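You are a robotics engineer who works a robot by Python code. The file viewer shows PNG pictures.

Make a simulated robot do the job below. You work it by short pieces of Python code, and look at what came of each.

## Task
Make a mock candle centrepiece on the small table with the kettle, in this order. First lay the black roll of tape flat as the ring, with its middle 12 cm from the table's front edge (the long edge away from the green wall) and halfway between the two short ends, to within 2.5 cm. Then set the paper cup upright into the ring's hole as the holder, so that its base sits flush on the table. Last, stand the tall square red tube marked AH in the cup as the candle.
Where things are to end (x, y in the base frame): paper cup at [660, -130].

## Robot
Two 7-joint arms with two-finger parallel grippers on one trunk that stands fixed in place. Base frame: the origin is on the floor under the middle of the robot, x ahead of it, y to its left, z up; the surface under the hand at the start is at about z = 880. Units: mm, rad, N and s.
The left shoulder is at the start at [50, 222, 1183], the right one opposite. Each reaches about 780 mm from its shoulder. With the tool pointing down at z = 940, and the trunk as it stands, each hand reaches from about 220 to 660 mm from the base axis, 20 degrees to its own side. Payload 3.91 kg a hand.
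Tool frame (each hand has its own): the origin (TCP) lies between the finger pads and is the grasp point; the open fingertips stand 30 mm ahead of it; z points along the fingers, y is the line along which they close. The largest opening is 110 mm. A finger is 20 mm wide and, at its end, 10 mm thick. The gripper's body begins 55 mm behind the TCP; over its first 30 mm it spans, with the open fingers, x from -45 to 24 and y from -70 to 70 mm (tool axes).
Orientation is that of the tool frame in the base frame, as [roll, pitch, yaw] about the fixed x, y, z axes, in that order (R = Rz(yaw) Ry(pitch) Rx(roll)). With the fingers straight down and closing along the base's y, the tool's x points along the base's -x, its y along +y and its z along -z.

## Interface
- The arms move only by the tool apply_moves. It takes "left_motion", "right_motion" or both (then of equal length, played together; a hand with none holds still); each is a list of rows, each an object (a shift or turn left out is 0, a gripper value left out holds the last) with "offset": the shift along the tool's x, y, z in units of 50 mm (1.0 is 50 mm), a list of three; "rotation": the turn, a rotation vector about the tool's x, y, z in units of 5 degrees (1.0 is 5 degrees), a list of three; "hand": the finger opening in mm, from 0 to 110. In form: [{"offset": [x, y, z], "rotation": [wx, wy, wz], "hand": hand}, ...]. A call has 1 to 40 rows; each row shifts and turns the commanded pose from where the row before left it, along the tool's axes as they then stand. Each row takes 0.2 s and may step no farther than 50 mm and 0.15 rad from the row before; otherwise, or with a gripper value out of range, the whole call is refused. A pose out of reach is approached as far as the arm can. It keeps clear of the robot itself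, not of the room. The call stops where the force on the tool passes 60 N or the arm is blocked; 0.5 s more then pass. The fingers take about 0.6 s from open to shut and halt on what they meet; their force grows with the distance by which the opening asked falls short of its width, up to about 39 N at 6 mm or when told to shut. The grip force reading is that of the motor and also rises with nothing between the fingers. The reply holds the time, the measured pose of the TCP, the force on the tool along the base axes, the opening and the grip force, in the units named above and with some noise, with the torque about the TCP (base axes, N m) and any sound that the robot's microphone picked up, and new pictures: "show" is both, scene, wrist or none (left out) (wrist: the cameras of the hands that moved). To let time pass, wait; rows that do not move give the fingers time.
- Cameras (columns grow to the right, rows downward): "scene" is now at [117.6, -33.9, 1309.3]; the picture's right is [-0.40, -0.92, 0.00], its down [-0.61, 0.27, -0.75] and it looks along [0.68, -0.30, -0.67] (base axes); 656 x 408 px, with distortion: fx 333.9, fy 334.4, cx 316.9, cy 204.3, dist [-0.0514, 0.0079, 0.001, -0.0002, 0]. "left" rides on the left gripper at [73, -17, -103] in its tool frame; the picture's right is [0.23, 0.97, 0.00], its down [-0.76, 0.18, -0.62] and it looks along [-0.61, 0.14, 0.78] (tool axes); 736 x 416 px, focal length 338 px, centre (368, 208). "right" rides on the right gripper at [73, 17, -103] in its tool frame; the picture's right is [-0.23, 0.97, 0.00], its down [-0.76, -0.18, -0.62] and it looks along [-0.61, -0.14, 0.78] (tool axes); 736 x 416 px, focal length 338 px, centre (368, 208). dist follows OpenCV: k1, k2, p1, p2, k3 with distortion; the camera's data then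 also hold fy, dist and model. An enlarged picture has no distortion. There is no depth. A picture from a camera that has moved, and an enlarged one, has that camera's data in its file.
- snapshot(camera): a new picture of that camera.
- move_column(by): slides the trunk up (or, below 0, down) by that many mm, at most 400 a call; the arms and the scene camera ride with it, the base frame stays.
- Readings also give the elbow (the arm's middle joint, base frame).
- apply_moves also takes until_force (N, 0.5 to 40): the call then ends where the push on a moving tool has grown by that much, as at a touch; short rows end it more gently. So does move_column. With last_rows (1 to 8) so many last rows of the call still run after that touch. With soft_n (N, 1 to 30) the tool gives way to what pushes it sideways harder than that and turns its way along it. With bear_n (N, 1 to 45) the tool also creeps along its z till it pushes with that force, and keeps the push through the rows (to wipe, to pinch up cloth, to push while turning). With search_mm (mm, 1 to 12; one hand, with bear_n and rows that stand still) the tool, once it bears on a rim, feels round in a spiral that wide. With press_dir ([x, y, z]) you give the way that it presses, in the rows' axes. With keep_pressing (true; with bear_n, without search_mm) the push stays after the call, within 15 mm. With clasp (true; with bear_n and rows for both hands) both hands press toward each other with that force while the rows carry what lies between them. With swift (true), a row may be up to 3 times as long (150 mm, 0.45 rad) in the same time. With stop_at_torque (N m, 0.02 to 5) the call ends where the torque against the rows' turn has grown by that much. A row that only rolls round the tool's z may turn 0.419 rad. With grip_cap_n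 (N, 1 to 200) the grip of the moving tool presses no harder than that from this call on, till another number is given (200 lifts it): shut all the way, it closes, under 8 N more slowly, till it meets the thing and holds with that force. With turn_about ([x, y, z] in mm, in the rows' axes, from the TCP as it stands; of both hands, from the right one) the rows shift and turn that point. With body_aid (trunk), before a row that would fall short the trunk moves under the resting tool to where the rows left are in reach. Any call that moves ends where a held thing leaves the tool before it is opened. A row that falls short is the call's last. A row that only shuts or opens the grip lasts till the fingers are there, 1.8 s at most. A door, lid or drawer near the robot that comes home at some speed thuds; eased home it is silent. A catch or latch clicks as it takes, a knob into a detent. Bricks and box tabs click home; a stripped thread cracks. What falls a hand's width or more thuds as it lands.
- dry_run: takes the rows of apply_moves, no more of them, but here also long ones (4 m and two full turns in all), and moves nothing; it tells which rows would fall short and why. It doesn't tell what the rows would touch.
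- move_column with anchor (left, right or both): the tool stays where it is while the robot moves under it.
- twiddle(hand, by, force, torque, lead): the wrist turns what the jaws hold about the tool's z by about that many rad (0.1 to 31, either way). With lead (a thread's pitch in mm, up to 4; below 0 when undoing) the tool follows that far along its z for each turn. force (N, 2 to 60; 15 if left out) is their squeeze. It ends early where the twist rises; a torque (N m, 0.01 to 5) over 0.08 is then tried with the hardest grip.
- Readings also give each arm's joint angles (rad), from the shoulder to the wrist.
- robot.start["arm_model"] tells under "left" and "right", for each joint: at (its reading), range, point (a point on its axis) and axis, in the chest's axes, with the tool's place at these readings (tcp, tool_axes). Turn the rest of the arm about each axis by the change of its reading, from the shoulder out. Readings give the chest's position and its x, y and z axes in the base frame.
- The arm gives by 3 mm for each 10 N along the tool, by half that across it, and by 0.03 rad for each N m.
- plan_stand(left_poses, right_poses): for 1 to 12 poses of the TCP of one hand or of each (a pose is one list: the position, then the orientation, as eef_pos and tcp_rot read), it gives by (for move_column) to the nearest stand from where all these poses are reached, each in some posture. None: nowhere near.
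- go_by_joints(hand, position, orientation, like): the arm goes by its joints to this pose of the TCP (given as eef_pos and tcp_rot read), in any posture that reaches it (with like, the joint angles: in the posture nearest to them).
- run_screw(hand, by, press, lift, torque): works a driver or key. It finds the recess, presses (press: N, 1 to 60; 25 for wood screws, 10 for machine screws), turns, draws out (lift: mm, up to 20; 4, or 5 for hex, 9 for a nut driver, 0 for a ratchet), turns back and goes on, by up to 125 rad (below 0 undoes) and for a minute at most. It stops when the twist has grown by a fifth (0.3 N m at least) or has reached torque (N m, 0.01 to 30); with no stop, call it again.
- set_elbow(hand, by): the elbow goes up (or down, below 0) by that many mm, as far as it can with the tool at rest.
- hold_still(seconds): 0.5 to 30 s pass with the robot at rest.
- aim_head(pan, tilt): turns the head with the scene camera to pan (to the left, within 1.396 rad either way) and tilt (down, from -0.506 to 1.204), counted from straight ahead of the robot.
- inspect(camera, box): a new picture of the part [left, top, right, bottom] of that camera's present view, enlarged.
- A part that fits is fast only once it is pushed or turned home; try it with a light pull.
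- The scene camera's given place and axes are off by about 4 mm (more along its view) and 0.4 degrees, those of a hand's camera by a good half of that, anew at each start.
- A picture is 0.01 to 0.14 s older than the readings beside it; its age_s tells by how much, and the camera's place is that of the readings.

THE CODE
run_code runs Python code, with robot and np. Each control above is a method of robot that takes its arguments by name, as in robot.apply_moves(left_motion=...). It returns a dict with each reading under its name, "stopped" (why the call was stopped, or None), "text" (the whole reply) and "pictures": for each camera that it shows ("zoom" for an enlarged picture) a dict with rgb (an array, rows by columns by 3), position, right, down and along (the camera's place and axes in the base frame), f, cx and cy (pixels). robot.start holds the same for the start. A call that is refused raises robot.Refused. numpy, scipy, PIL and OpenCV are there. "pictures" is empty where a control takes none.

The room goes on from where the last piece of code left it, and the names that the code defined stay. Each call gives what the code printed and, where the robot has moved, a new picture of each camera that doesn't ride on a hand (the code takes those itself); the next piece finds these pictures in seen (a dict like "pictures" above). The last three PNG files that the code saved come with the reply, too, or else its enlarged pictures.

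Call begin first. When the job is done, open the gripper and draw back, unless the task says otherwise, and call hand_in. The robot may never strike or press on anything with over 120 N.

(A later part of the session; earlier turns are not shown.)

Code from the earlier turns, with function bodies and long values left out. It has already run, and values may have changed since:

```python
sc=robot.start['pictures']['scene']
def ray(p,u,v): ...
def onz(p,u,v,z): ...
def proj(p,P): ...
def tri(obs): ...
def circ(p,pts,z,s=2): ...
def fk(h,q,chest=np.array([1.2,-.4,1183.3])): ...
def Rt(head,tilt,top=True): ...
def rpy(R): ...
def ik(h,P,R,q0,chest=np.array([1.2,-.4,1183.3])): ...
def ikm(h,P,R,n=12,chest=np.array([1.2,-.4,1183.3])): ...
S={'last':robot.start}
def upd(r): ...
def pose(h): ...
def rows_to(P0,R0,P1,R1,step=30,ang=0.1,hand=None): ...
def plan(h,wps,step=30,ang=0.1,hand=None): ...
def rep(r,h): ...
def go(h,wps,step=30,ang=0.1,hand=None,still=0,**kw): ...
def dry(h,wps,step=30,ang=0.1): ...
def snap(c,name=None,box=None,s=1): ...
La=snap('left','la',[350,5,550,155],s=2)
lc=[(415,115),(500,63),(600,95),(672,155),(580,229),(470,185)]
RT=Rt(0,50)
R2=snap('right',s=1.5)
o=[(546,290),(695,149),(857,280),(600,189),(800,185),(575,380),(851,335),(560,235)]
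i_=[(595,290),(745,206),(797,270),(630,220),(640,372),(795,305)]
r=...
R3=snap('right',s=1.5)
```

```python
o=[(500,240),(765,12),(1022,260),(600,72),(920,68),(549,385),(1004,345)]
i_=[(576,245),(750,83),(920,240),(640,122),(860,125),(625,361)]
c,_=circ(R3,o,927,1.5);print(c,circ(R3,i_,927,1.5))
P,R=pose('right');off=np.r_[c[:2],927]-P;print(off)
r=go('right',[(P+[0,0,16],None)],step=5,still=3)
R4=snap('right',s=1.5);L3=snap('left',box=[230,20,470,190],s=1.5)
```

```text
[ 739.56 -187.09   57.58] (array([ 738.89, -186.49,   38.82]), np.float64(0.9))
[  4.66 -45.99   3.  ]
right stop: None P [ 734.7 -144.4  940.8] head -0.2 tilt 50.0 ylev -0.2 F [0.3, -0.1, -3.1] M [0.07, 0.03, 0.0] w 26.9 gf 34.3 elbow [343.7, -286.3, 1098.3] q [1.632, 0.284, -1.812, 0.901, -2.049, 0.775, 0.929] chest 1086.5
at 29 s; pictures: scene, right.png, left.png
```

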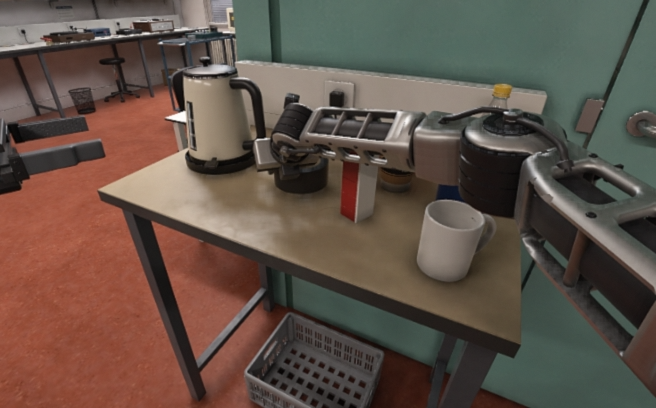

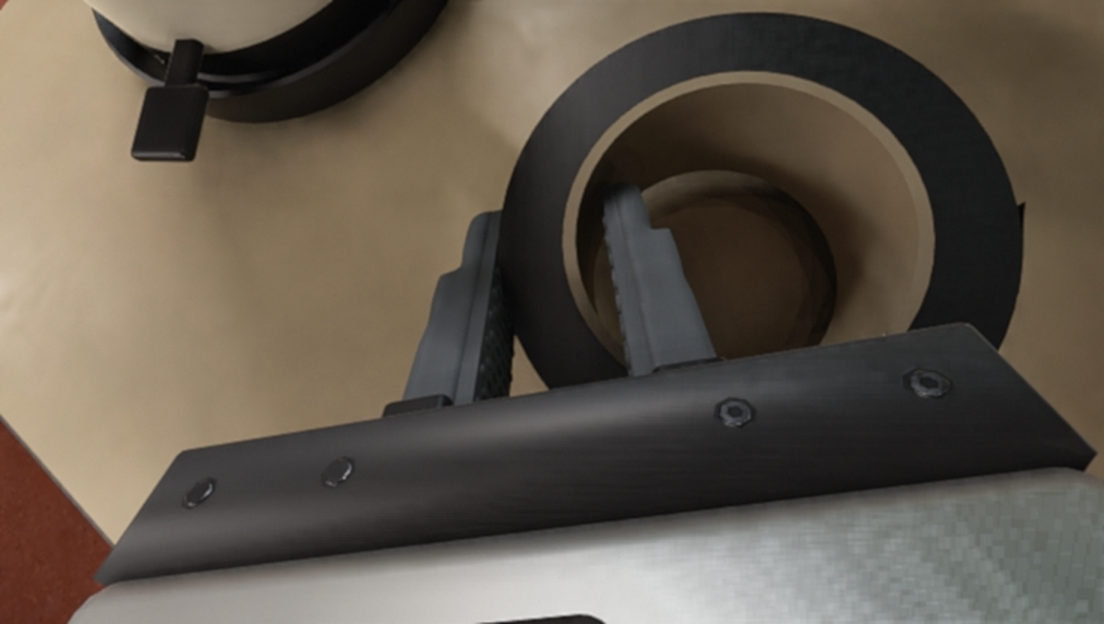

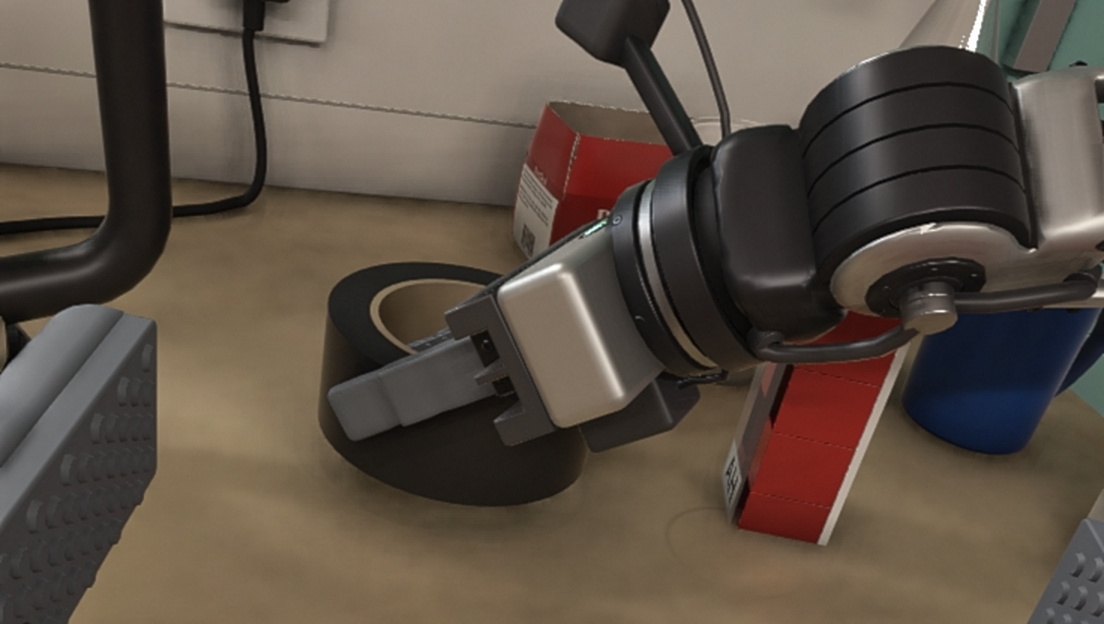

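```python
r=go('right',[([705,-105,941],RT),([655.5,-85.5,941],RT)],step=10,still=3)
r=go('right',[([655.5,-85.5,930],RT)],step=4,still=3)
r=go('right',[([655.5,-85.5,920],RT)],step=1.5,until_force=4)
r=upd(robot.hold_still(seconds=0.5));rep(r,'right')
R4=snap('right',s=1.5);L3=snap('left',box=[260,50,500,220],s=1.5)
```

```text
right stop: None P [655.8 -83.9 940.4] head -0.1 tilt 50.2 ylev 0.1 F [0.0, 0.5, -2.6] M [0.12, 0.02, -0.01] w 26.9 gf 35.0 elbow [331.6, -307.8, 1118.7] q [1.735, 0.349, -1.881, 1.363, -2.234, 0.972, 1.333] chest 1079.2
right stop: None P [654.2 -86.4 929. ] head -0.1 tilt 50.2 ylev 0.1 F [0.4, -0.6, -2.6] M [0.09, 0.0, 0.0] w 26.9 gf 34.7 elbow [336.2, -306.8, 1113.5] q [1.712, 0.354, -1.888, 1.368, -2.264, 0.963, 1.354] chest 1079.2
right stop: stopped in row 7 (right hand): the force on the tool changed by as much as was asked; the commanded pose now lies on the row's line, as far along as the tool got P [653.8 -85.4 923.9] head 0.1 tilt 49.8 ylev 0.0 F [1.0, 0.7, -0.3] M [0.0, 0.12, 0.03] w 26.9 gf 33.6 elbow [334.8, -305.2, 1112.2] q [1.702, 0.346, -1.887, 1.354, -2.26, 0.96, 1.349] chest 1079.1
right stop: None P [653.8 -85.4 923.9] head 0.2 tilt 49.8 ylev -0.0 F [-0.5, -0.6, 0.4] M [-0.11, 0.14, -0.06] w 26.9 gf 34.4 elbow [334.8, -305.2, 1112.2] q [1.702, 0.346, -1.887, 1.354, -2.26, 0.96, 1.349] chest 1079.2
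at 36 s; pictures: scene, right.png, left.png
```

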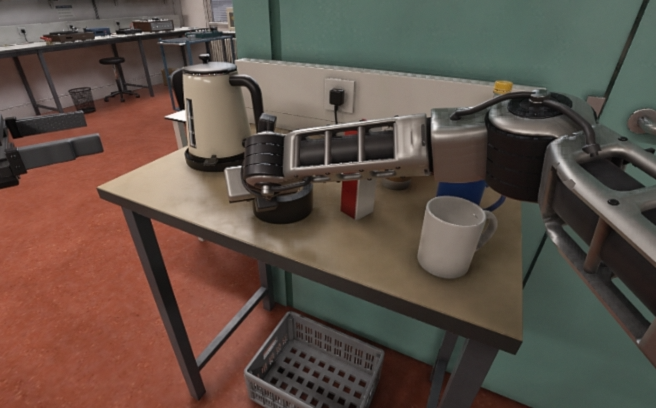

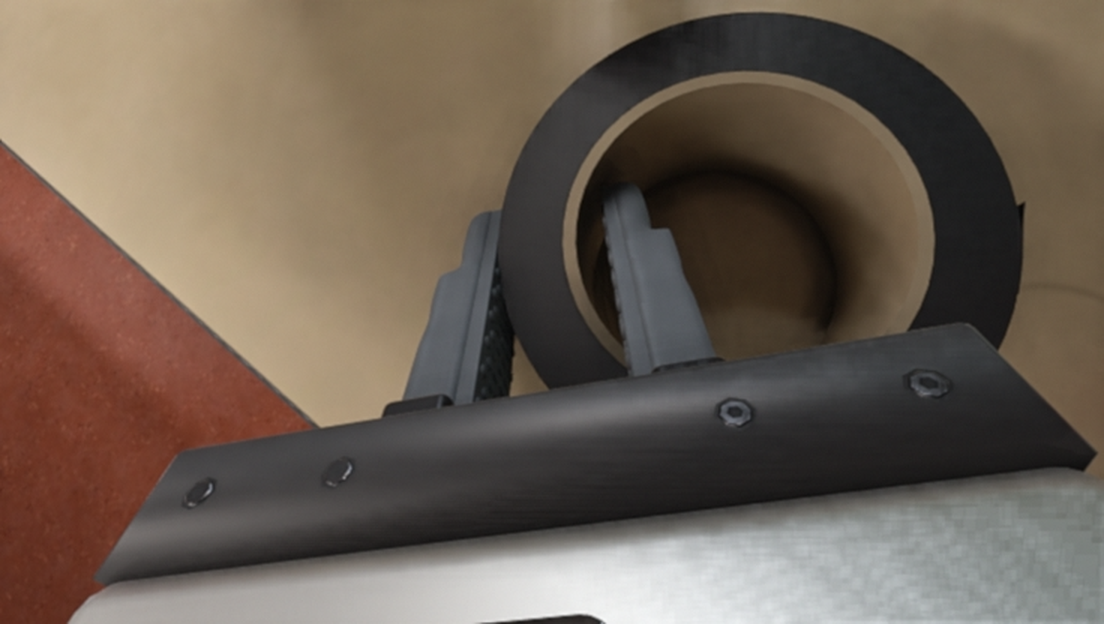

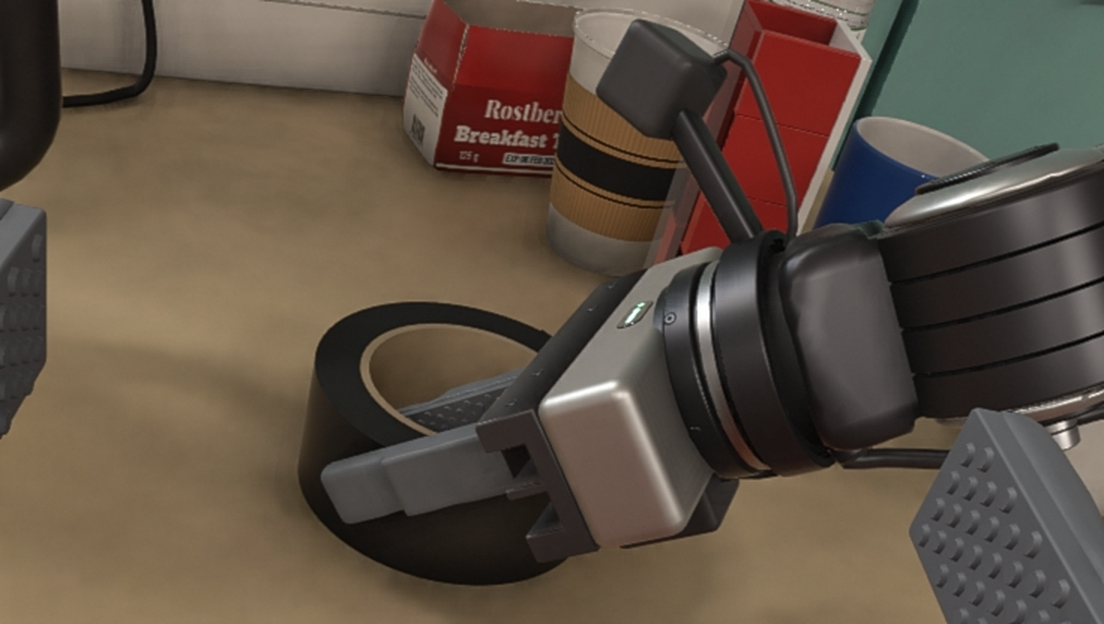

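```python
r=upd(robot.apply_moves(right_motion=[{'hand':32},{'hand':42},{'hand':54},{},{}]));rep(r,'right')
P,R=pose('right')
r=go('right',[(P+[0,0,45],None)],step=8,until_force=6)
r=go('right',[([625,-110,1060],RT)],step=20,hand=110,still=3)
R5=snap('right',s=1.5);L5=snap('left',box=[260,50,500,220],s=1.5)
```

```text
right stop: None P [655.3 -86.  924.6] head 0.2 tilt 49.7 ylev 0.0 F [0.1, -0.3, 0.5] M [-0.01, 0.0, -0.02] w 54.2 gf 0.0 elbow [334.8, -306.3, 1112.4] q [1.702, 0.349, -1.887, 1.356, -2.26, 0.962, 1.347] chest 1079.2
right stop: None P [655.2 -86.2 968.3] head 0.2 tilt 49.7 ylev 0.0 F [-0.2, -0.8, 0.1] M [0.01, 0.02, 0.0] w 54.2 gf 0.0 elbow [333.3, -305.6, 1131.6] q [1.77, 0.358, -1.84, 1.358, -2.173, 1.011, 1.267] chest 1079.2
right stop: None P [ 623.8 -109.9 1061.1] head 0.2 tilt 49.8 ylev -0.0 F [0.0, 0.7, -0.1] M [0.02, -0.01, 0.02] w 110.0 gf 0.1 elbow [308.3, -337.9, 1176.5] q [1.948, 0.475, -1.768, 1.501, -2.018, 1.143, 1.169] chest 1079.1
at 41 s; pictures: scene, right.png, left.png
```

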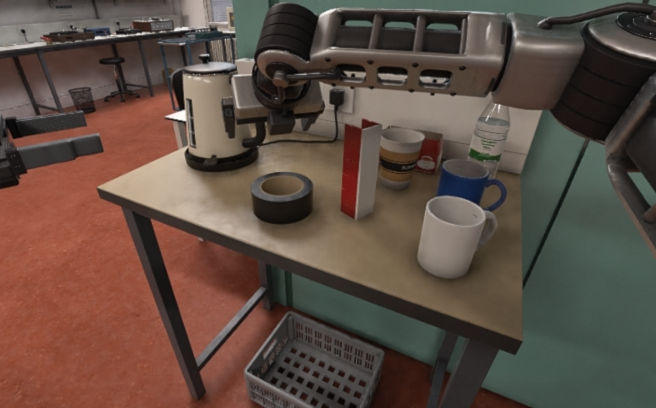

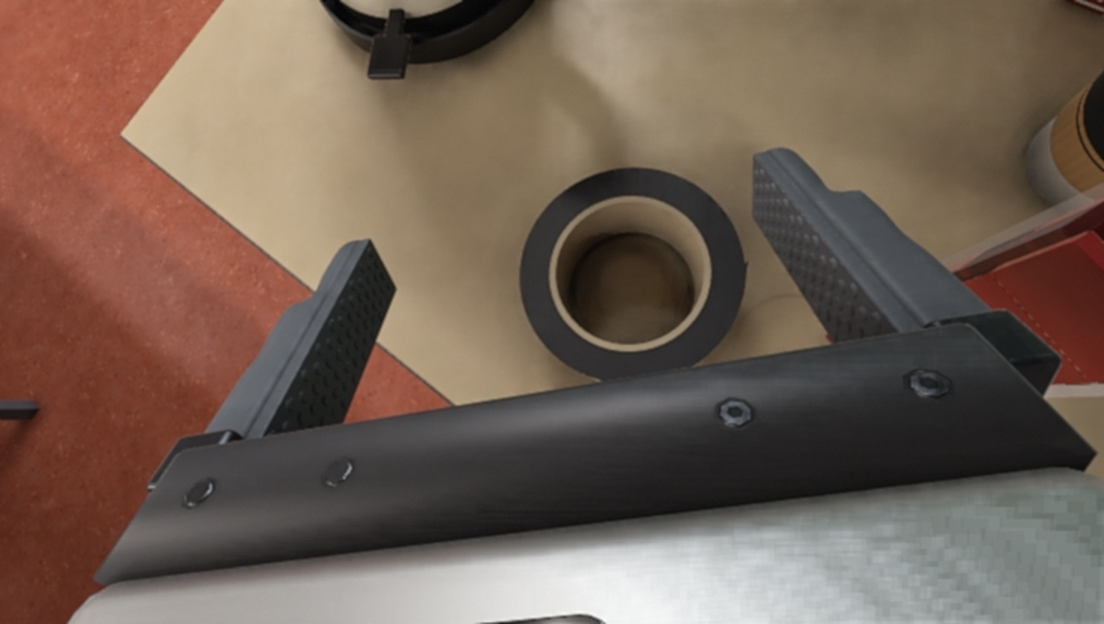

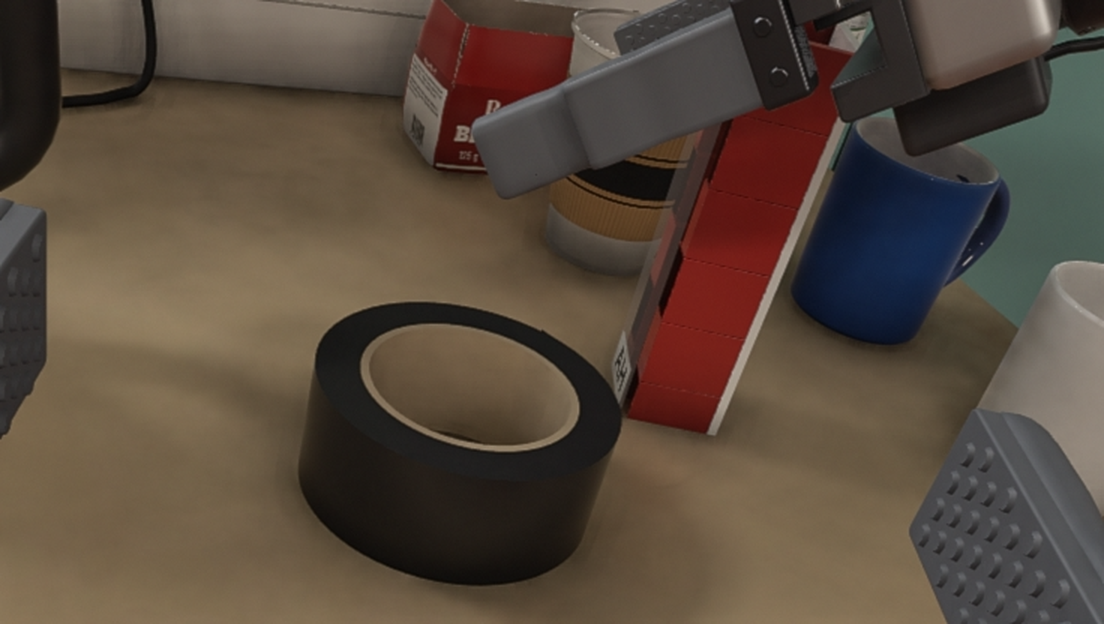

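```python
o=[(520,275),(635,167),(745,270),(555,198),(712,195),(555,352),(715,345)]
i_=[(556,272),(632,202),(705,268),(630,344),(580,221),(683,221),(577,323),(685,321)]
for z in (926,928): print(circ(R5,o,z,1.5),circ(R5,i_,z,1.5))
A=onz(R5,122/1.5,134/1.5,880);B=onz(R5,450/1.5,404/1.5,880);d=(B-A)[:2]/np.linalg.norm(B-A);c=circ(R5,o,927,1.5)[0][:2]
print(A,B,'along',(c-A[:2])@d,'from edge',(c-A[:2])@np.array([-d[1],d[0]]))
r=upd(robot.move_column(by=100));rep(r,'right')
r=go('right',[([600,-200,1200],RT),([610,-370,1190],Rt(-5,45))],step=25,still=3)
R6=snap('right',s=1.5)
```

```text
(array([ 663.53, -131.57,   57.65]), np.float64(0.4)) (array([ 662.76, -131.51,   38.29]), np.float64(0.3))
(array([ 662.99, -131.52,   57.21]), np.float64(0.4)) (array([ 662.22, -131.47,   38.  ]), np.float64(0.3))
[862.25 237.25 880.  ] [612.27  -9.83 880.  ] along 400.784920728645 from edge 122.41037114779965
right stop: None P [ 624.3 -109.7 1160.1] head 0.2 tilt 49.8 ylev -0.0 F [0.7, 0.4, -0.3] M [0.02, -0.02, -0.01] w 110.0 gf 0.1 elbow [304.2, -341.9, 1276.8] q [1.95, 0.475, -1.777, 1.503, -2.016, 1.136, 1.173] chest 1180.4
right stop: None P [ 609.9 -370.4 1191.1] head -4.9 tilt 45.4 ylev -0.2 F [0.1, 0.2, -0.3] M [-0.03, -0.03, -0.01] w 110.0 gf 0.1 elbow [212.0, -460.5, 1254.4] q [2.026, 0.99, -1.761, 1.424, -1.759, 1.11, 0.578] chest 1179.9
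at 46 s; pictures: scene, right.png
```

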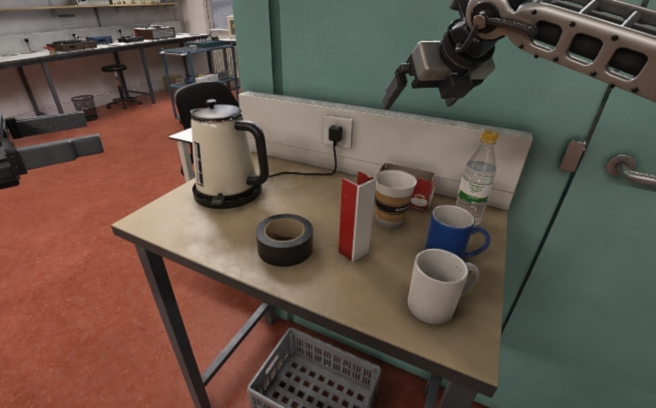

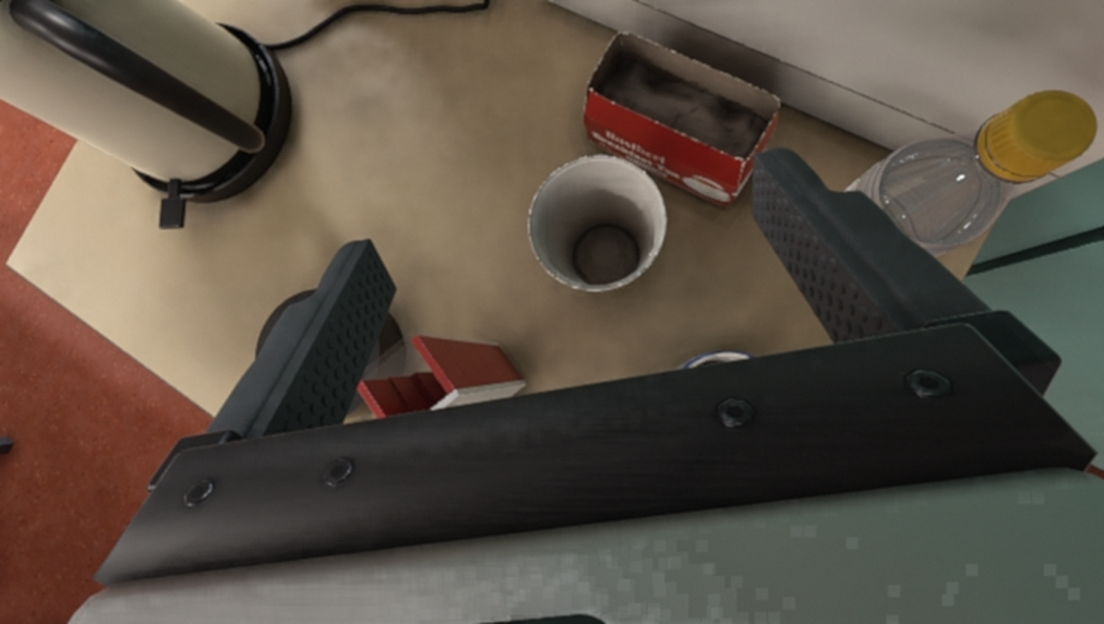

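```python
Rc=snap('right','rc',[330,10,540,210],s=2)
print(onz(R6,588/1.5,88/1.5,955),onz(R6,745/1.5,160/1.5,955),onz(R6,727/1.5,205/1.5,880),onz(R6,590/1.5,140/1.5,880))
print('cap',tri([(R6,1050/1.5,128/1.5),(sc,452,57)]))
print('bluemug far rim',onz(R6,720/1.5,352/1.5,975))
print('tube',onz(R6,413/1.5,337/1.5,1049),onz(R6,447/1.5,402/1.5,1049),onz(R6,525/1.5,384/1.5,880))
```

```text
[ 795.14 -406.57  955.  ] [ 706.   -497.07  955.  ] [ 697.78 -495.01  880.  ] [ 790.59 -399.76  880.  ]
cap (array([ 638.4 , -563.33, 1092.24]), [4.6, 4.6])
bluemug far rim [ 581.63 -439.81  975.  ]
tube [ 632.41 -271.47 1049.  ] [ 592.81 -282.69 1049.  ] [ 595.03 -289.14  880.  ]
at 46 s; pictures: rc.png
```

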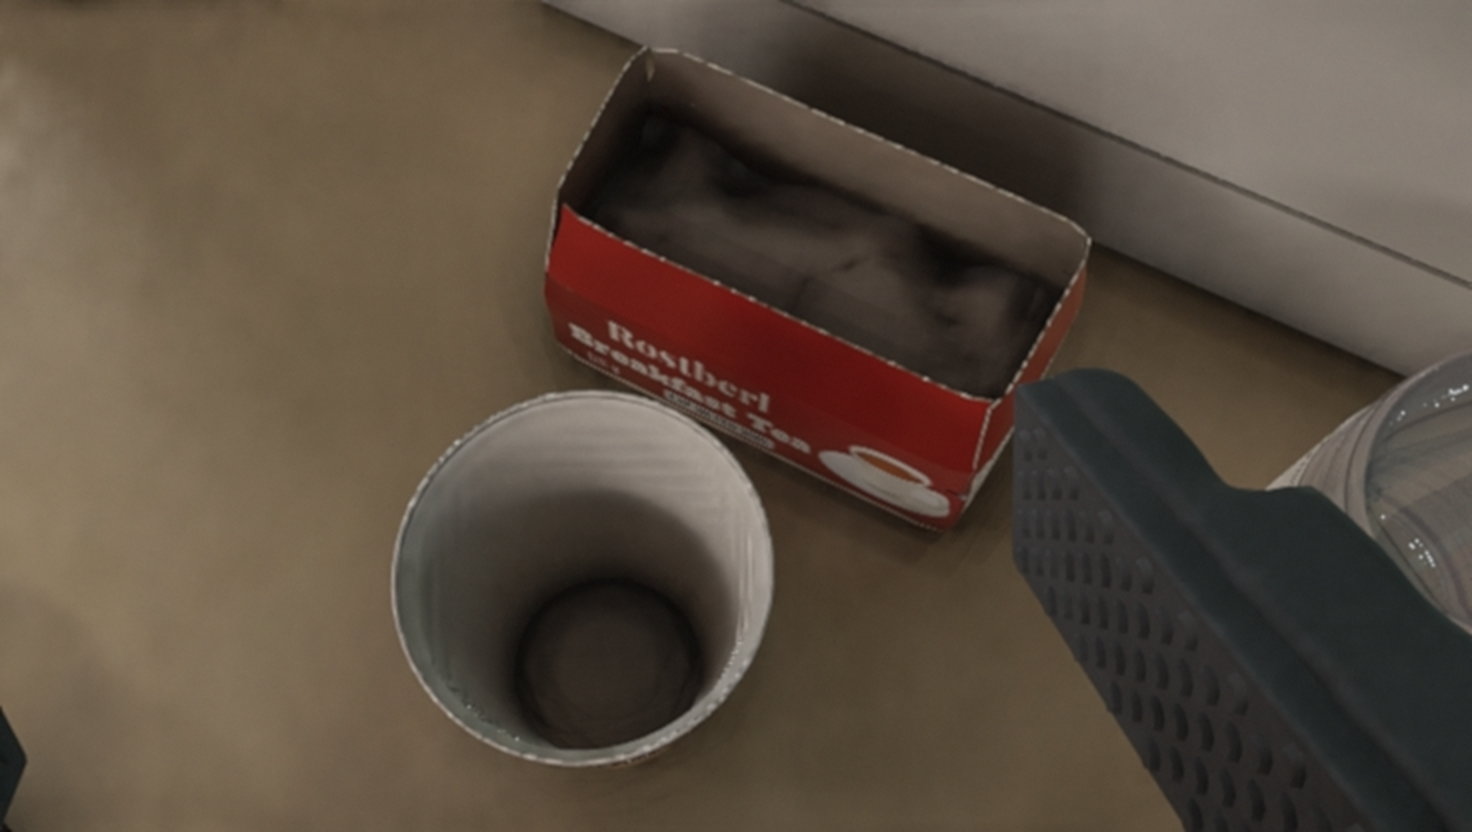

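```python
cr=[(392,585),(590,390),(773,560),(580,766),(450,447),(720,440),(450,715),(720,707)]
for z in (986,989,992): print(z,circ(Rc,cr,z),circ(La,lc,z))
for z in (880,886,890): print(circ(Rc,[(518,668),(608,580),(700,655),(545,605),(672,603),(550,735)],z))
# blue & white mug rims from left view
print(circ(La,[(838,270),(890,241),(970,268),(1052,345),(985,385),(880,340)],975),circ(La,[(1072,580),(1135,537),(1240,578),(1310,675),(1240,718),(1130,680)],975))
print(circ(La,[(735,510),(790,575),(855,594),(905,578)],880))
for hd,tl in [(-5,45),(0,45),(0,40),(5,40),(0,35),(-5,35)]:
    R=Rt(hd,tl);P=np.array([683,-386,966])-8*R[:,2]
    q,e=ik('right',P,R,np.array(S['last']['right_joint angles']));pts=fk('right',q)[2]
    print(hd,tl,P,q,round(e,1),'wrist',pts[5],round(np.linalg.norm(pts[5]-pts[1])),'elbow',pts[3])
```

```text
986 (array([ 684.45, -385.68,   45.97]), np.float64(0.6)) (array([ 684.47, -393.32,   46.29]), np.float64(1.1))
989 (array([ 683.56, -385.69,   45.55]), np.float64(0.5)) (array([ 683.26, -387.38,   45.85]), np.float64(1.1))
992 (array([ 682.66, -385.71,   45.13]), np.float64(0.5)) (array([ 682.06, -381.44,   45.4 ]), np.float64(1.1))
(array([ 684.96, -386.28,   28.28]), np.float64(0.4))
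(array([ 683.6 , -386.29,   27.89]), np.float64(0.4))
(array([ 682.69, -386.29,   27.63]), np.float64(0.4))
(array([ 542.56, -430.81,   38.56]), np.float64(2.4)) (array([ 433.16, -325.56,   39.47]), np.float64(1.6))
(array([ 541.71, -435.24,   36.46]), np.float64(0.3))
-5 45 [ 677.36 -385.51  971.66] [ 1.56  0.82 -1.85  1.1  -1.88  0.61  0.62] 0.0 wrist [ 543.53 -373.8  1106.01] 521 elbow [ 268.54 -426.76 1175.93]
0 45 [ 677.34 -386.    971.66] [ 1.54  0.83 -1.82  1.07 -1.75  0.58  0.41] 0.0 wrist [ 542.99 -386.   1106.01] 524 elbow [ 265.61 -429.69 1172.81]
0 40 [ 677.86 -386.    972.13] [ 1.54  0.79 -1.78  0.99 -1.65  0.69  0.3 ] 0.0 wrist [ 555.73 -386.   1117.68] 534 elbow [ 274.48 -420.11 1172.87]
5 40 [ 677.88 -386.45  972.13] [ 1.51  0.8  -1.72  0.96 -1.56  0.7   0.11] 0.0 wrist [ 556.21 -397.09 1117.68] 538 elbow [ 272.93 -421.47 1167.4 ]
0 35 [ 678.41 -386.    972.55] [ 1.54  0.74 -1.74  0.89 -1.58  0.81  0.2 ] 0.0 wrist [ 569.43 -386.   1128.19] 546 elbow [ 285.   -407.5  1172.38]
-5 35 [ 678.43 -385.6   972.55] [ 1.56  0.73 -1.78  0.91 -1.65  0.81  0.36] 0.0 wrist [ 569.86 -376.1  1128.19] 544 elbow [ 286.75 -405.45 1176.16]
at 46 s; pictures: none, as the robot has not moved
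```

```python
RC=Rt(3,45)
dry('right',[([673.5,-386.5,1100],RC),([673.5,-386.5,966],RC)])
r=go('right',[([673.5,-386.5,1110],RC)],step=20,still=2)
r=go('right',[([673.5,-386.5,1030],RC)],step=12,until_force=5,still=2)
R7=snap('right',s=1.5);L7=snap('left',box=[300,0,540,170],s=1.5)
```

```text
every row is in reach
right stop: None P [ 671.9 -386.2 1109.5] head 3.0 tilt 45.0 ylev -0.0 F [0.4, 1.0, 0.0] M [0.03, 0.02, 0.01] w 110.0 gf 0.0 elbow [250.6, -437.0, 1218.7] q [1.784, 0.871, -1.724, 1.1, -1.613, 0.871, 0.225] chest 1179.9
right stop: None P [ 674.2 -388.1 1028.2] head 3.0 tilt 45.0 ylev -0.0 F [0.3, 0.2, 0.6] M [-0.03, -0.01, 0.02] w 110.0 gf 0.0 elbow [252.4, -439.0, 1186.6] q [1.632, 0.876, -1.745, 1.107, -1.667, 0.705, 0.267] chest 1179.9
at 52 s; pictures: scene, right.png, left.png
```

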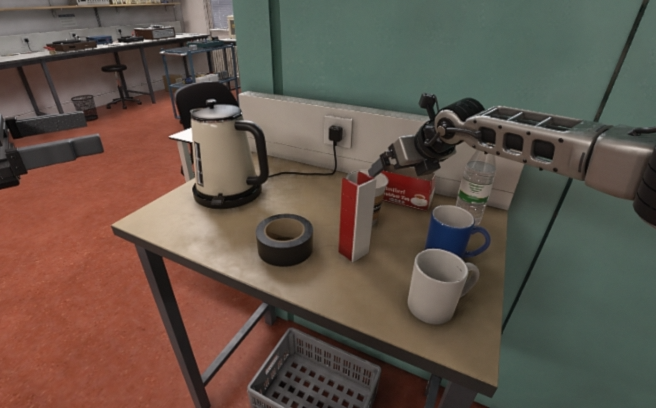

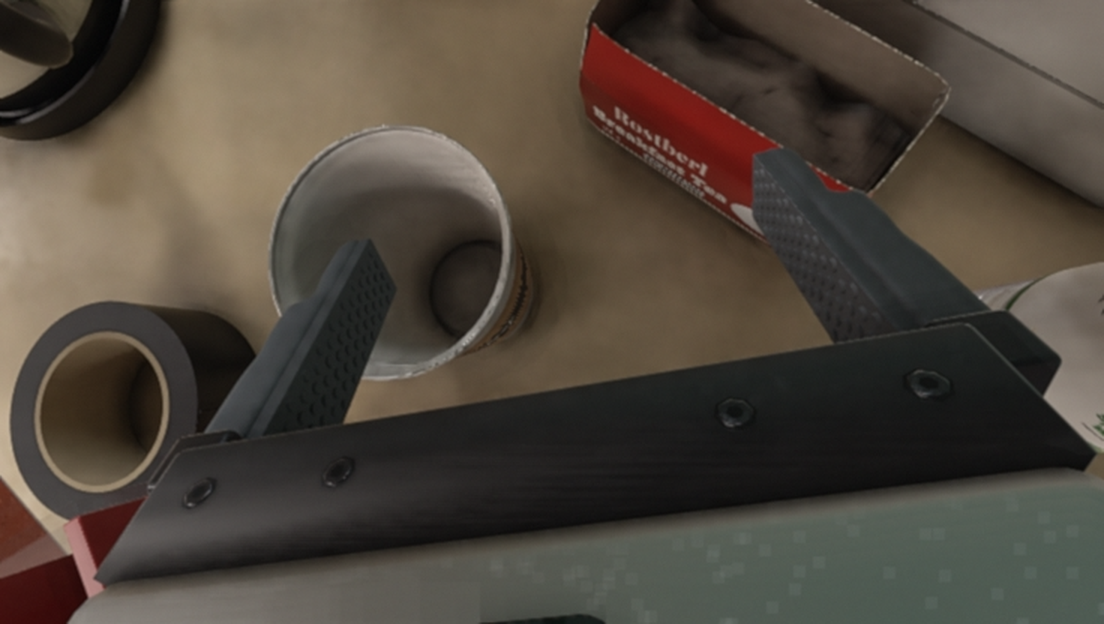

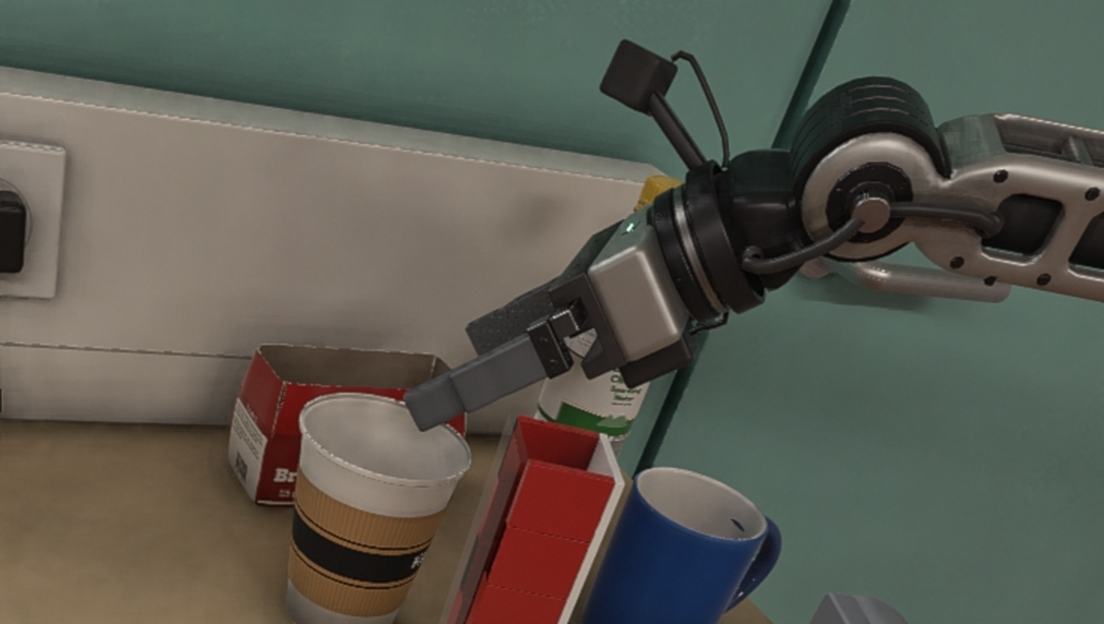

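```python
cr=[(268,255),(395,125),(512,240),(380,379),(310,160),(475,160),(480,335)]
print(circ(R7,cr,989.5,1.5))
print(circ(L7,[(299,420),(345,392),(470,462),(400,486),(330,463),(440,420)],989.5,1.5))
print('ring',circ(R7,[(41,420),(110,339),(162,405),(100,485),(62,360),(148,455)],927,1.5))
r=upd(robot.hold_still(seconds=2));print(r['text'])
R8=snap('right',s=1.5);L8=snap('left',box=[260,30,520,210],s=1.5)
```

```text
(array([ 703.35, -324.37,   45.85]), np.float64(1.0))
(array([ 701.83, -325.82,   47.32]), np.float64(2.8))
ring (array([ 660.58, -129.45,   37.47]), np.float64(0.3))
time_s: 53.7
left_eef_pos: [571.6, 150.0, 1189.6]
left_tcp_rot: [2.959, -1.534, -1.007]
left_wrist_force: [0.4, 0.1, -0.9]
left_mean force: [-0.08, 0.17, 0.05]
left_moment: [0.0, 0.0, 0.01]
left_width: 109.8
left_finger_force: 0.0
left_joint angles: [1.721, 0.939, -1.738, 1.464, 0.08, 0.672, -1.576]
left_elbow: [240.1, 448.9, 1205.0]
right_eef_pos: [674.2, -387.9, 1028.4]
right_tcp_rot: [3.142, -0.786, 0.049]
right_wrist_force: [0.3, -0.7, 0.2]
right_mean force: [0.03, 0.05, 0.18]
right_moment: [0.02, -0.01, 0.01]
right_width: 110.0
right_finger_force: 0.1
right_joint angles: [1.632, 0.876, -1.745, 1.107, -1.667, 0.705, 0.267]
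right_elbow: [252.4, -439.0, 1186.6]
trunk travel left (down, up): [-421.0, 61.0]
chest position: [-0.2, -0.3, 1179.9]
chest axes: [[1.0, 0.0, 0.0], [0.0, 1.0, 0.0], [0.0, 0.0, 1.0]]
head pan, tilt: [-0.302, 0.55]
at 54 s; pictures: scene, right.png, left.png
```

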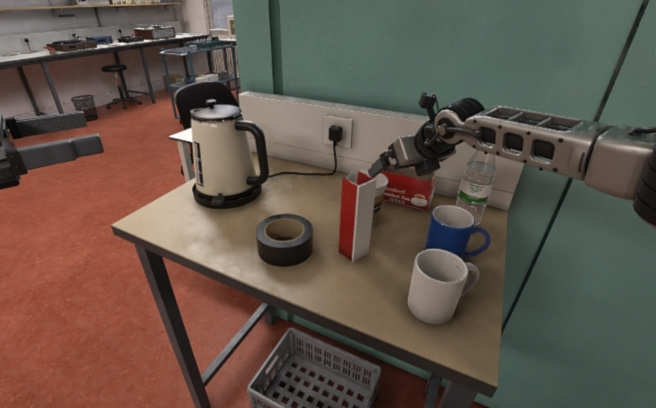

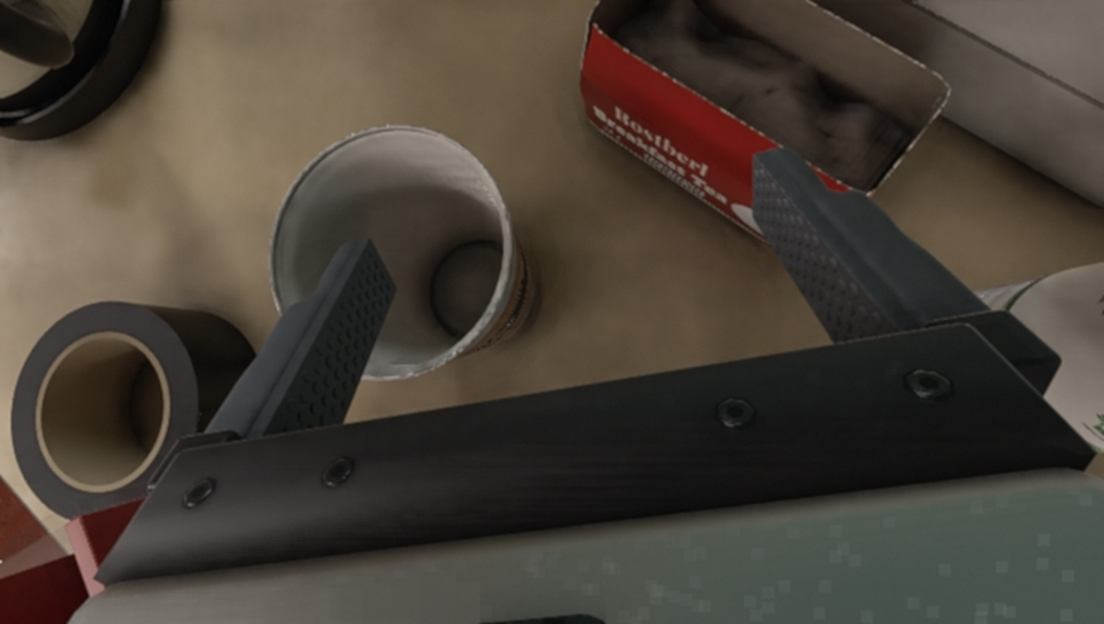

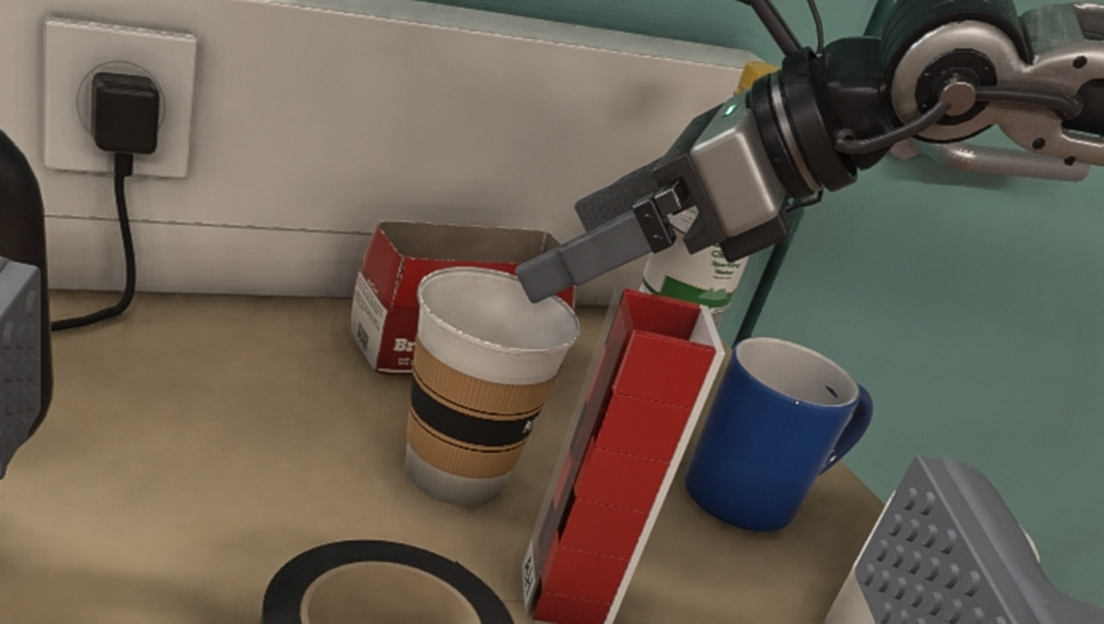

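```python
P,R=pose('right')
def toolx(p,u,v,x):
    o,d=ray(p,u/1.5,v/1.5);o=R.T@(o-P);d=R.T@d
    return o+d*(x-o[0])/d[0]
for n,(u,v) in dict(tipin=(755,154),tipout=(792,151),s1=(830,190),s2=(864,193),s3=(915,245),base=(985,310),car1=(1010,311),car2=(1062,358),body1=(968,323),body2=(1097,452),ltipin=(370,240),ltipout=(342,246),ls2=(288,307),lbase=(205,432),lcar=(165,450),lbody=(180,451),lbody2=(95,580)).items():
    print(n,toolx(R8,u,v,10),toolx(R8,u,v,24))
print('tube',tri([(R8,65/1.5,524/1.5),(L8,624/1.5,289/1.5)]),onz(R8,65/1.5,524/1.5,1048.5))
cup=np.array([703.,-324.5])
tc=np.array([[635.6,-272.1],[594.7,-290.2]])
for hd,tl in [(25,45),(30,45),(30,50),(35,45),(35,50),(40,50),(35,55)]:
    Rr=Rt(hd,tl);Pp=np.r_[cup,957]-13*Rr[:,2]
    q,e=ik('right',Pp,Rr,np.array(S['last']['right_joint angles']));pts=fk('right',q)[2]
    n=np.array([-np.sin(np.radians(hd)),np.cos(np.radians(hd))])
    print(hd,tl,Pp,q,round(e,1),'wrist',pts[5],round(np.linalg.norm(pts[5]-pts[1])),'clear',(tc-cup)@n, robot.plan_stand(right_poses=[Pp.tolist()+rpy(Rr)])['text'])
```

```text
tipin [10.   59.06 32.23] [24.   49.84  2.61]
tipout [10.   67.73 29.29] [24.   56.61  0.31]
s1 [10.   67.66  5.47] [ 24.    56.55 -18.3 ]
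s2 [10.   73.13  1.29] [ 24.    60.83 -21.56]
s3 [ 10.    72.28 -20.55] [ 24.    60.17 -38.62]
base [ 10.    72.3  -40.28] [ 24.    60.18 -54.03]
car1 [ 10.    75.19 -41.36] [ 24.    62.44 -54.87]
car2 [ 10.    75.05 -51.84] [ 24.    62.33 -63.06]
body1 [ 10.    68.55 -42.47] [ 24.    57.25 -55.74]
body2 [ 10.    68.54 -66.37] [ 24.    57.24 -74.4 ]
ltipin [ 10.   -54.4   29.99] [ 24.   -38.76   0.85]
ltipout [ 10.   -63.63  29.97] [ 24.   -45.98   0.84]
ls2 [ 10.   -68.95   1.38] [ 24.   -50.13 -21.49]
lbase [ 10.   -69.03 -39.05] [ 24.   -50.19 -53.07]
lcar [ 10.   -76.1  -42.18] [ 24.   -55.71 -55.51]
lbody [ 10.   -72.12 -43.07] [ 24.  -52.6 -56.2]
lbody2 [ 10.   -71.44 -67.27] [ 24.   -52.08 -75.11]
tube (array([ 631.52, -269.47, 1050.03]), [0.3, 0.3]) [ 631.5 -267.4 1048.5]
25 45 [ 694.67 -328.38  966.19] [ 1.37  0.7  -1.48  0.82 -1.32  0.71 -0.49] 0.0 wrist [ 572.9  -385.16 1100.54] 553 clear [75.97 76.86] by: -100.0
30 45 [ 695.04 -329.1   966.19] [ 1.35  0.67 -1.4   0.73 -1.25  0.8  -0.68] 0.0 wrist [ 578.68 -396.27 1100.54] 561 clear [79.08 83.85] by: -100.0
30 50 [ 694.38 -329.48  965.36] [ 1.29  0.71 -1.34  0.79 -1.22  0.72 -0.73] 0.0 wrist [ 568.32 -402.25 1087.49] 556 clear [79.08 83.85] by: -100.0
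35 45 [ 695.47 -329.77  966.19] [ 1.34  0.62 -1.33  0.6  -1.19  0.89 -0.87] 0.0 wrist [ 585.41 -406.83 1100.54] 571 clear [81.58 90.22] by: None
35 50 [ 694.84 -330.21  965.36] [ 1.29  0.66 -1.26  0.67 -1.15  0.82 -0.92] 0.0 wrist [ 575.61 -413.69 1087.49] 566 clear [81.58 90.22] by: None
40 50 [ 695.37 -330.9   965.36] [ 1.3   0.59 -1.2   0.49 -1.11  0.95 -1.11] 0.0 wrist [ 583.86 -424.45 1087.49] 578 clear [83.46 95.89] by: None
35 55 [ 694.28 -330.61  964.46] [ 1.22  0.69 -1.18  0.71 -1.11  0.77 -0.99] 0.0 wrist [ 566.78 -419.87 1073.44] 563 clear [81.58 90.22] by: -100.0
at 54 s; pictures: scene
```

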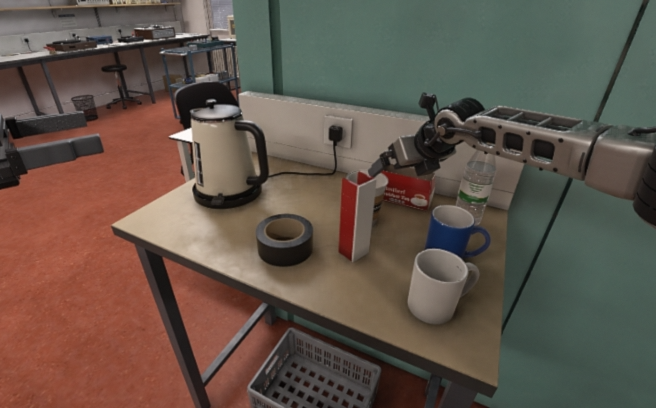

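```python
RC=Rt(31,50)
G=np.r_[703,-323,957]-13*RC[:,2];print(G)
r=go('right',[([674,-388,1140],None)],step=20)
r=go('right',[([G[0],G[1],1140],RC)],step=15,ang=0.07,hand=103,still=2)
r=upd(robot.move_column(by=-50));rep(r,'right')
dry('right',[(G,RC)],step=15)
R9=snap('right',s=1.5);L9=snap('left',box=[260,0,520,180],s=1.5)
```

```text
[ 694.46 -328.13  965.36]
right stop: None P [ 674.1 -386.5 1140.3] head 3.0 tilt 45.0 ylev -0.0 F [-0.4, -0.4, 0.7] M [0.02, 0.0, 0.02] w 110.0 gf 0.2 elbow [257.6, -427.2, 1233.4] q [1.862, 0.827, -1.744, 1.025, -1.548, 0.934, 0.173] chest 1171.8
right stop: None P [ 695.  -328.6 1140.6] head 31.6 tilt 49.9 ylev -0.1 F [0.2, 1.1, 0.7] M [-0.02, 0.0, 0.01] w 103.0 gf 0.1 elbow [288.0, -399.0, 1210.8] q [1.703, 0.709, -1.496, 0.768, -1.173, 0.997, -0.583] chest 1178.9
right stop: None P [ 693.8 -327.8 1092.5] head 31.3 tilt 50.0 ylev -0.0 F [-0.9, -0.3, -0.3] M [-0.04, -0.04, -0.06] w 103.0 gf 0.0 elbow [284.8, -400.9, 1161.2] q [1.695, 0.712, -1.485, 0.775, -1.185, 0.993, -0.578] chest 1131.6
every row is in reach
at 59 s; pictures: scene, right.png, left.png
```

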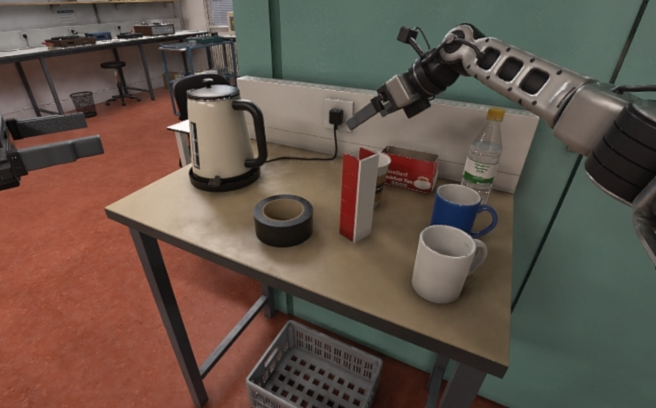

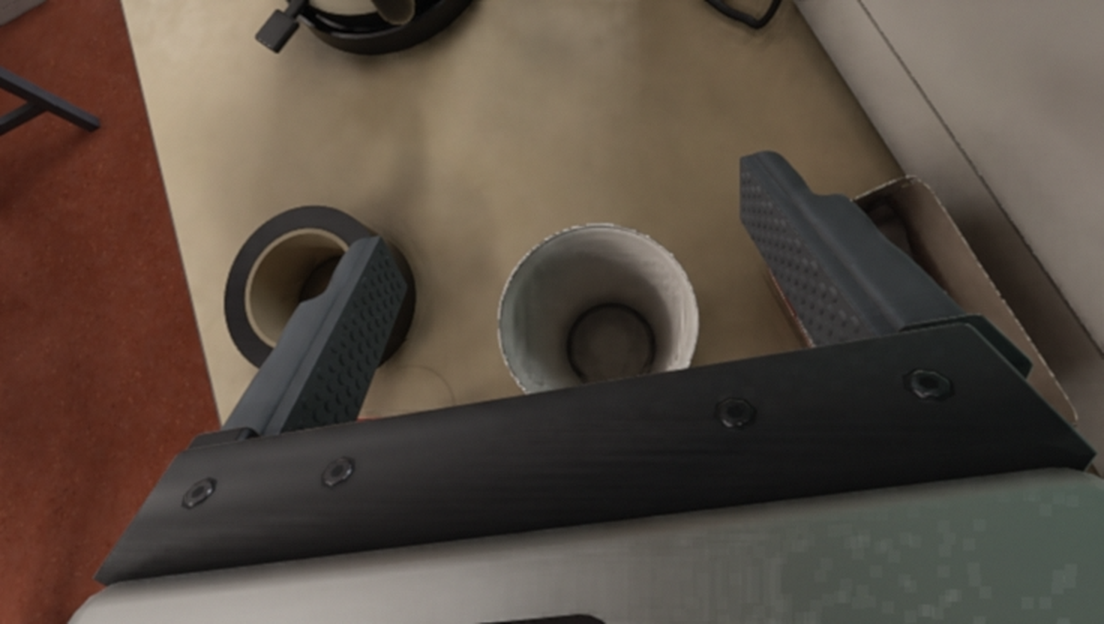

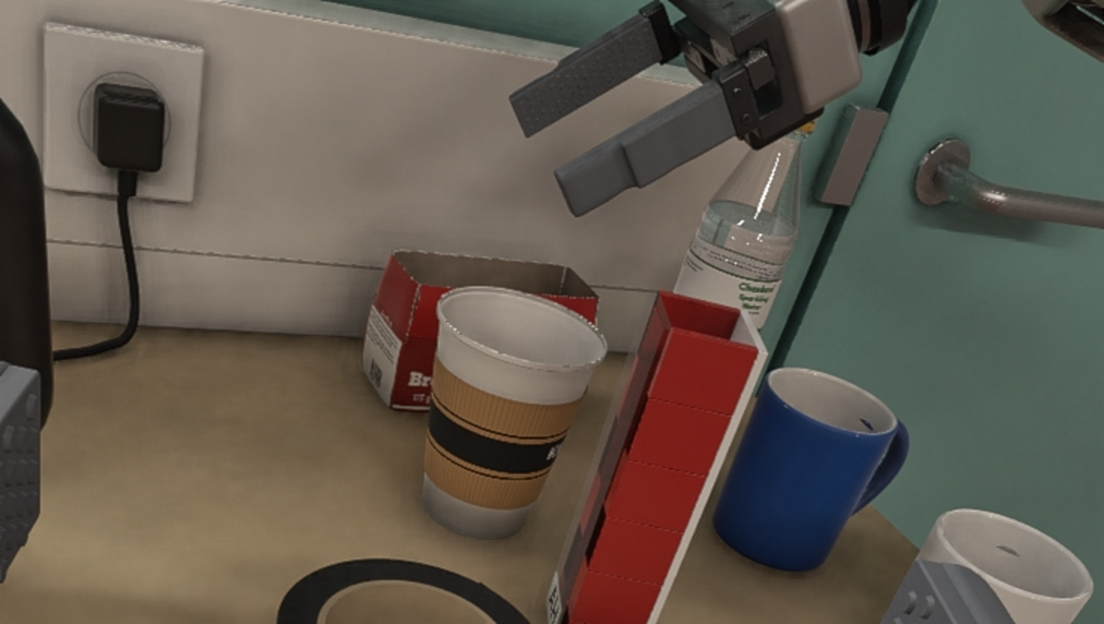

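```python
c,e=circ(R9,[(498,320),(603,222),(699,315),(525,254),(672,250),(523,392),(691,365)],989.5,1.5);print(c,e)
P,R=pose('right');cupc=c[:2]-2.3*R[:2,1];print(cupc)
G=np.r_[cupc,957]-13*RC[:,2];print(G)
r=go('right',[([G[0],G[1],1030],RC)],step=8,until_force=2,still=2)
R9=snap('right',s=1.5);S9=snap('scene',box=[310,90,460,250],s=1.5);L9=snap('left',box=[320,20,500,150],s=1.5)
```

```text
[ 703.99 -325.01   46.08] 0.7
[ 702.8  -323.04]
[ 694.26 -328.17  965.36]
right stop: None P [ 695.4 -328.7 1029. ] head 30.9 tilt 49.9 ylev -0.1 F [-0.6, 0.0, -0.1] M [-0.02, -0.02, 0.03] w 103.0 gf 0.0 elbow [282.8, -409.9, 1132.3] q [1.573, 0.745, -1.478, 0.838, -1.183, 0.874, -0.599] chest 1131.6
at 62 s; pictures: scene, right.png, scene.png, left.png
```

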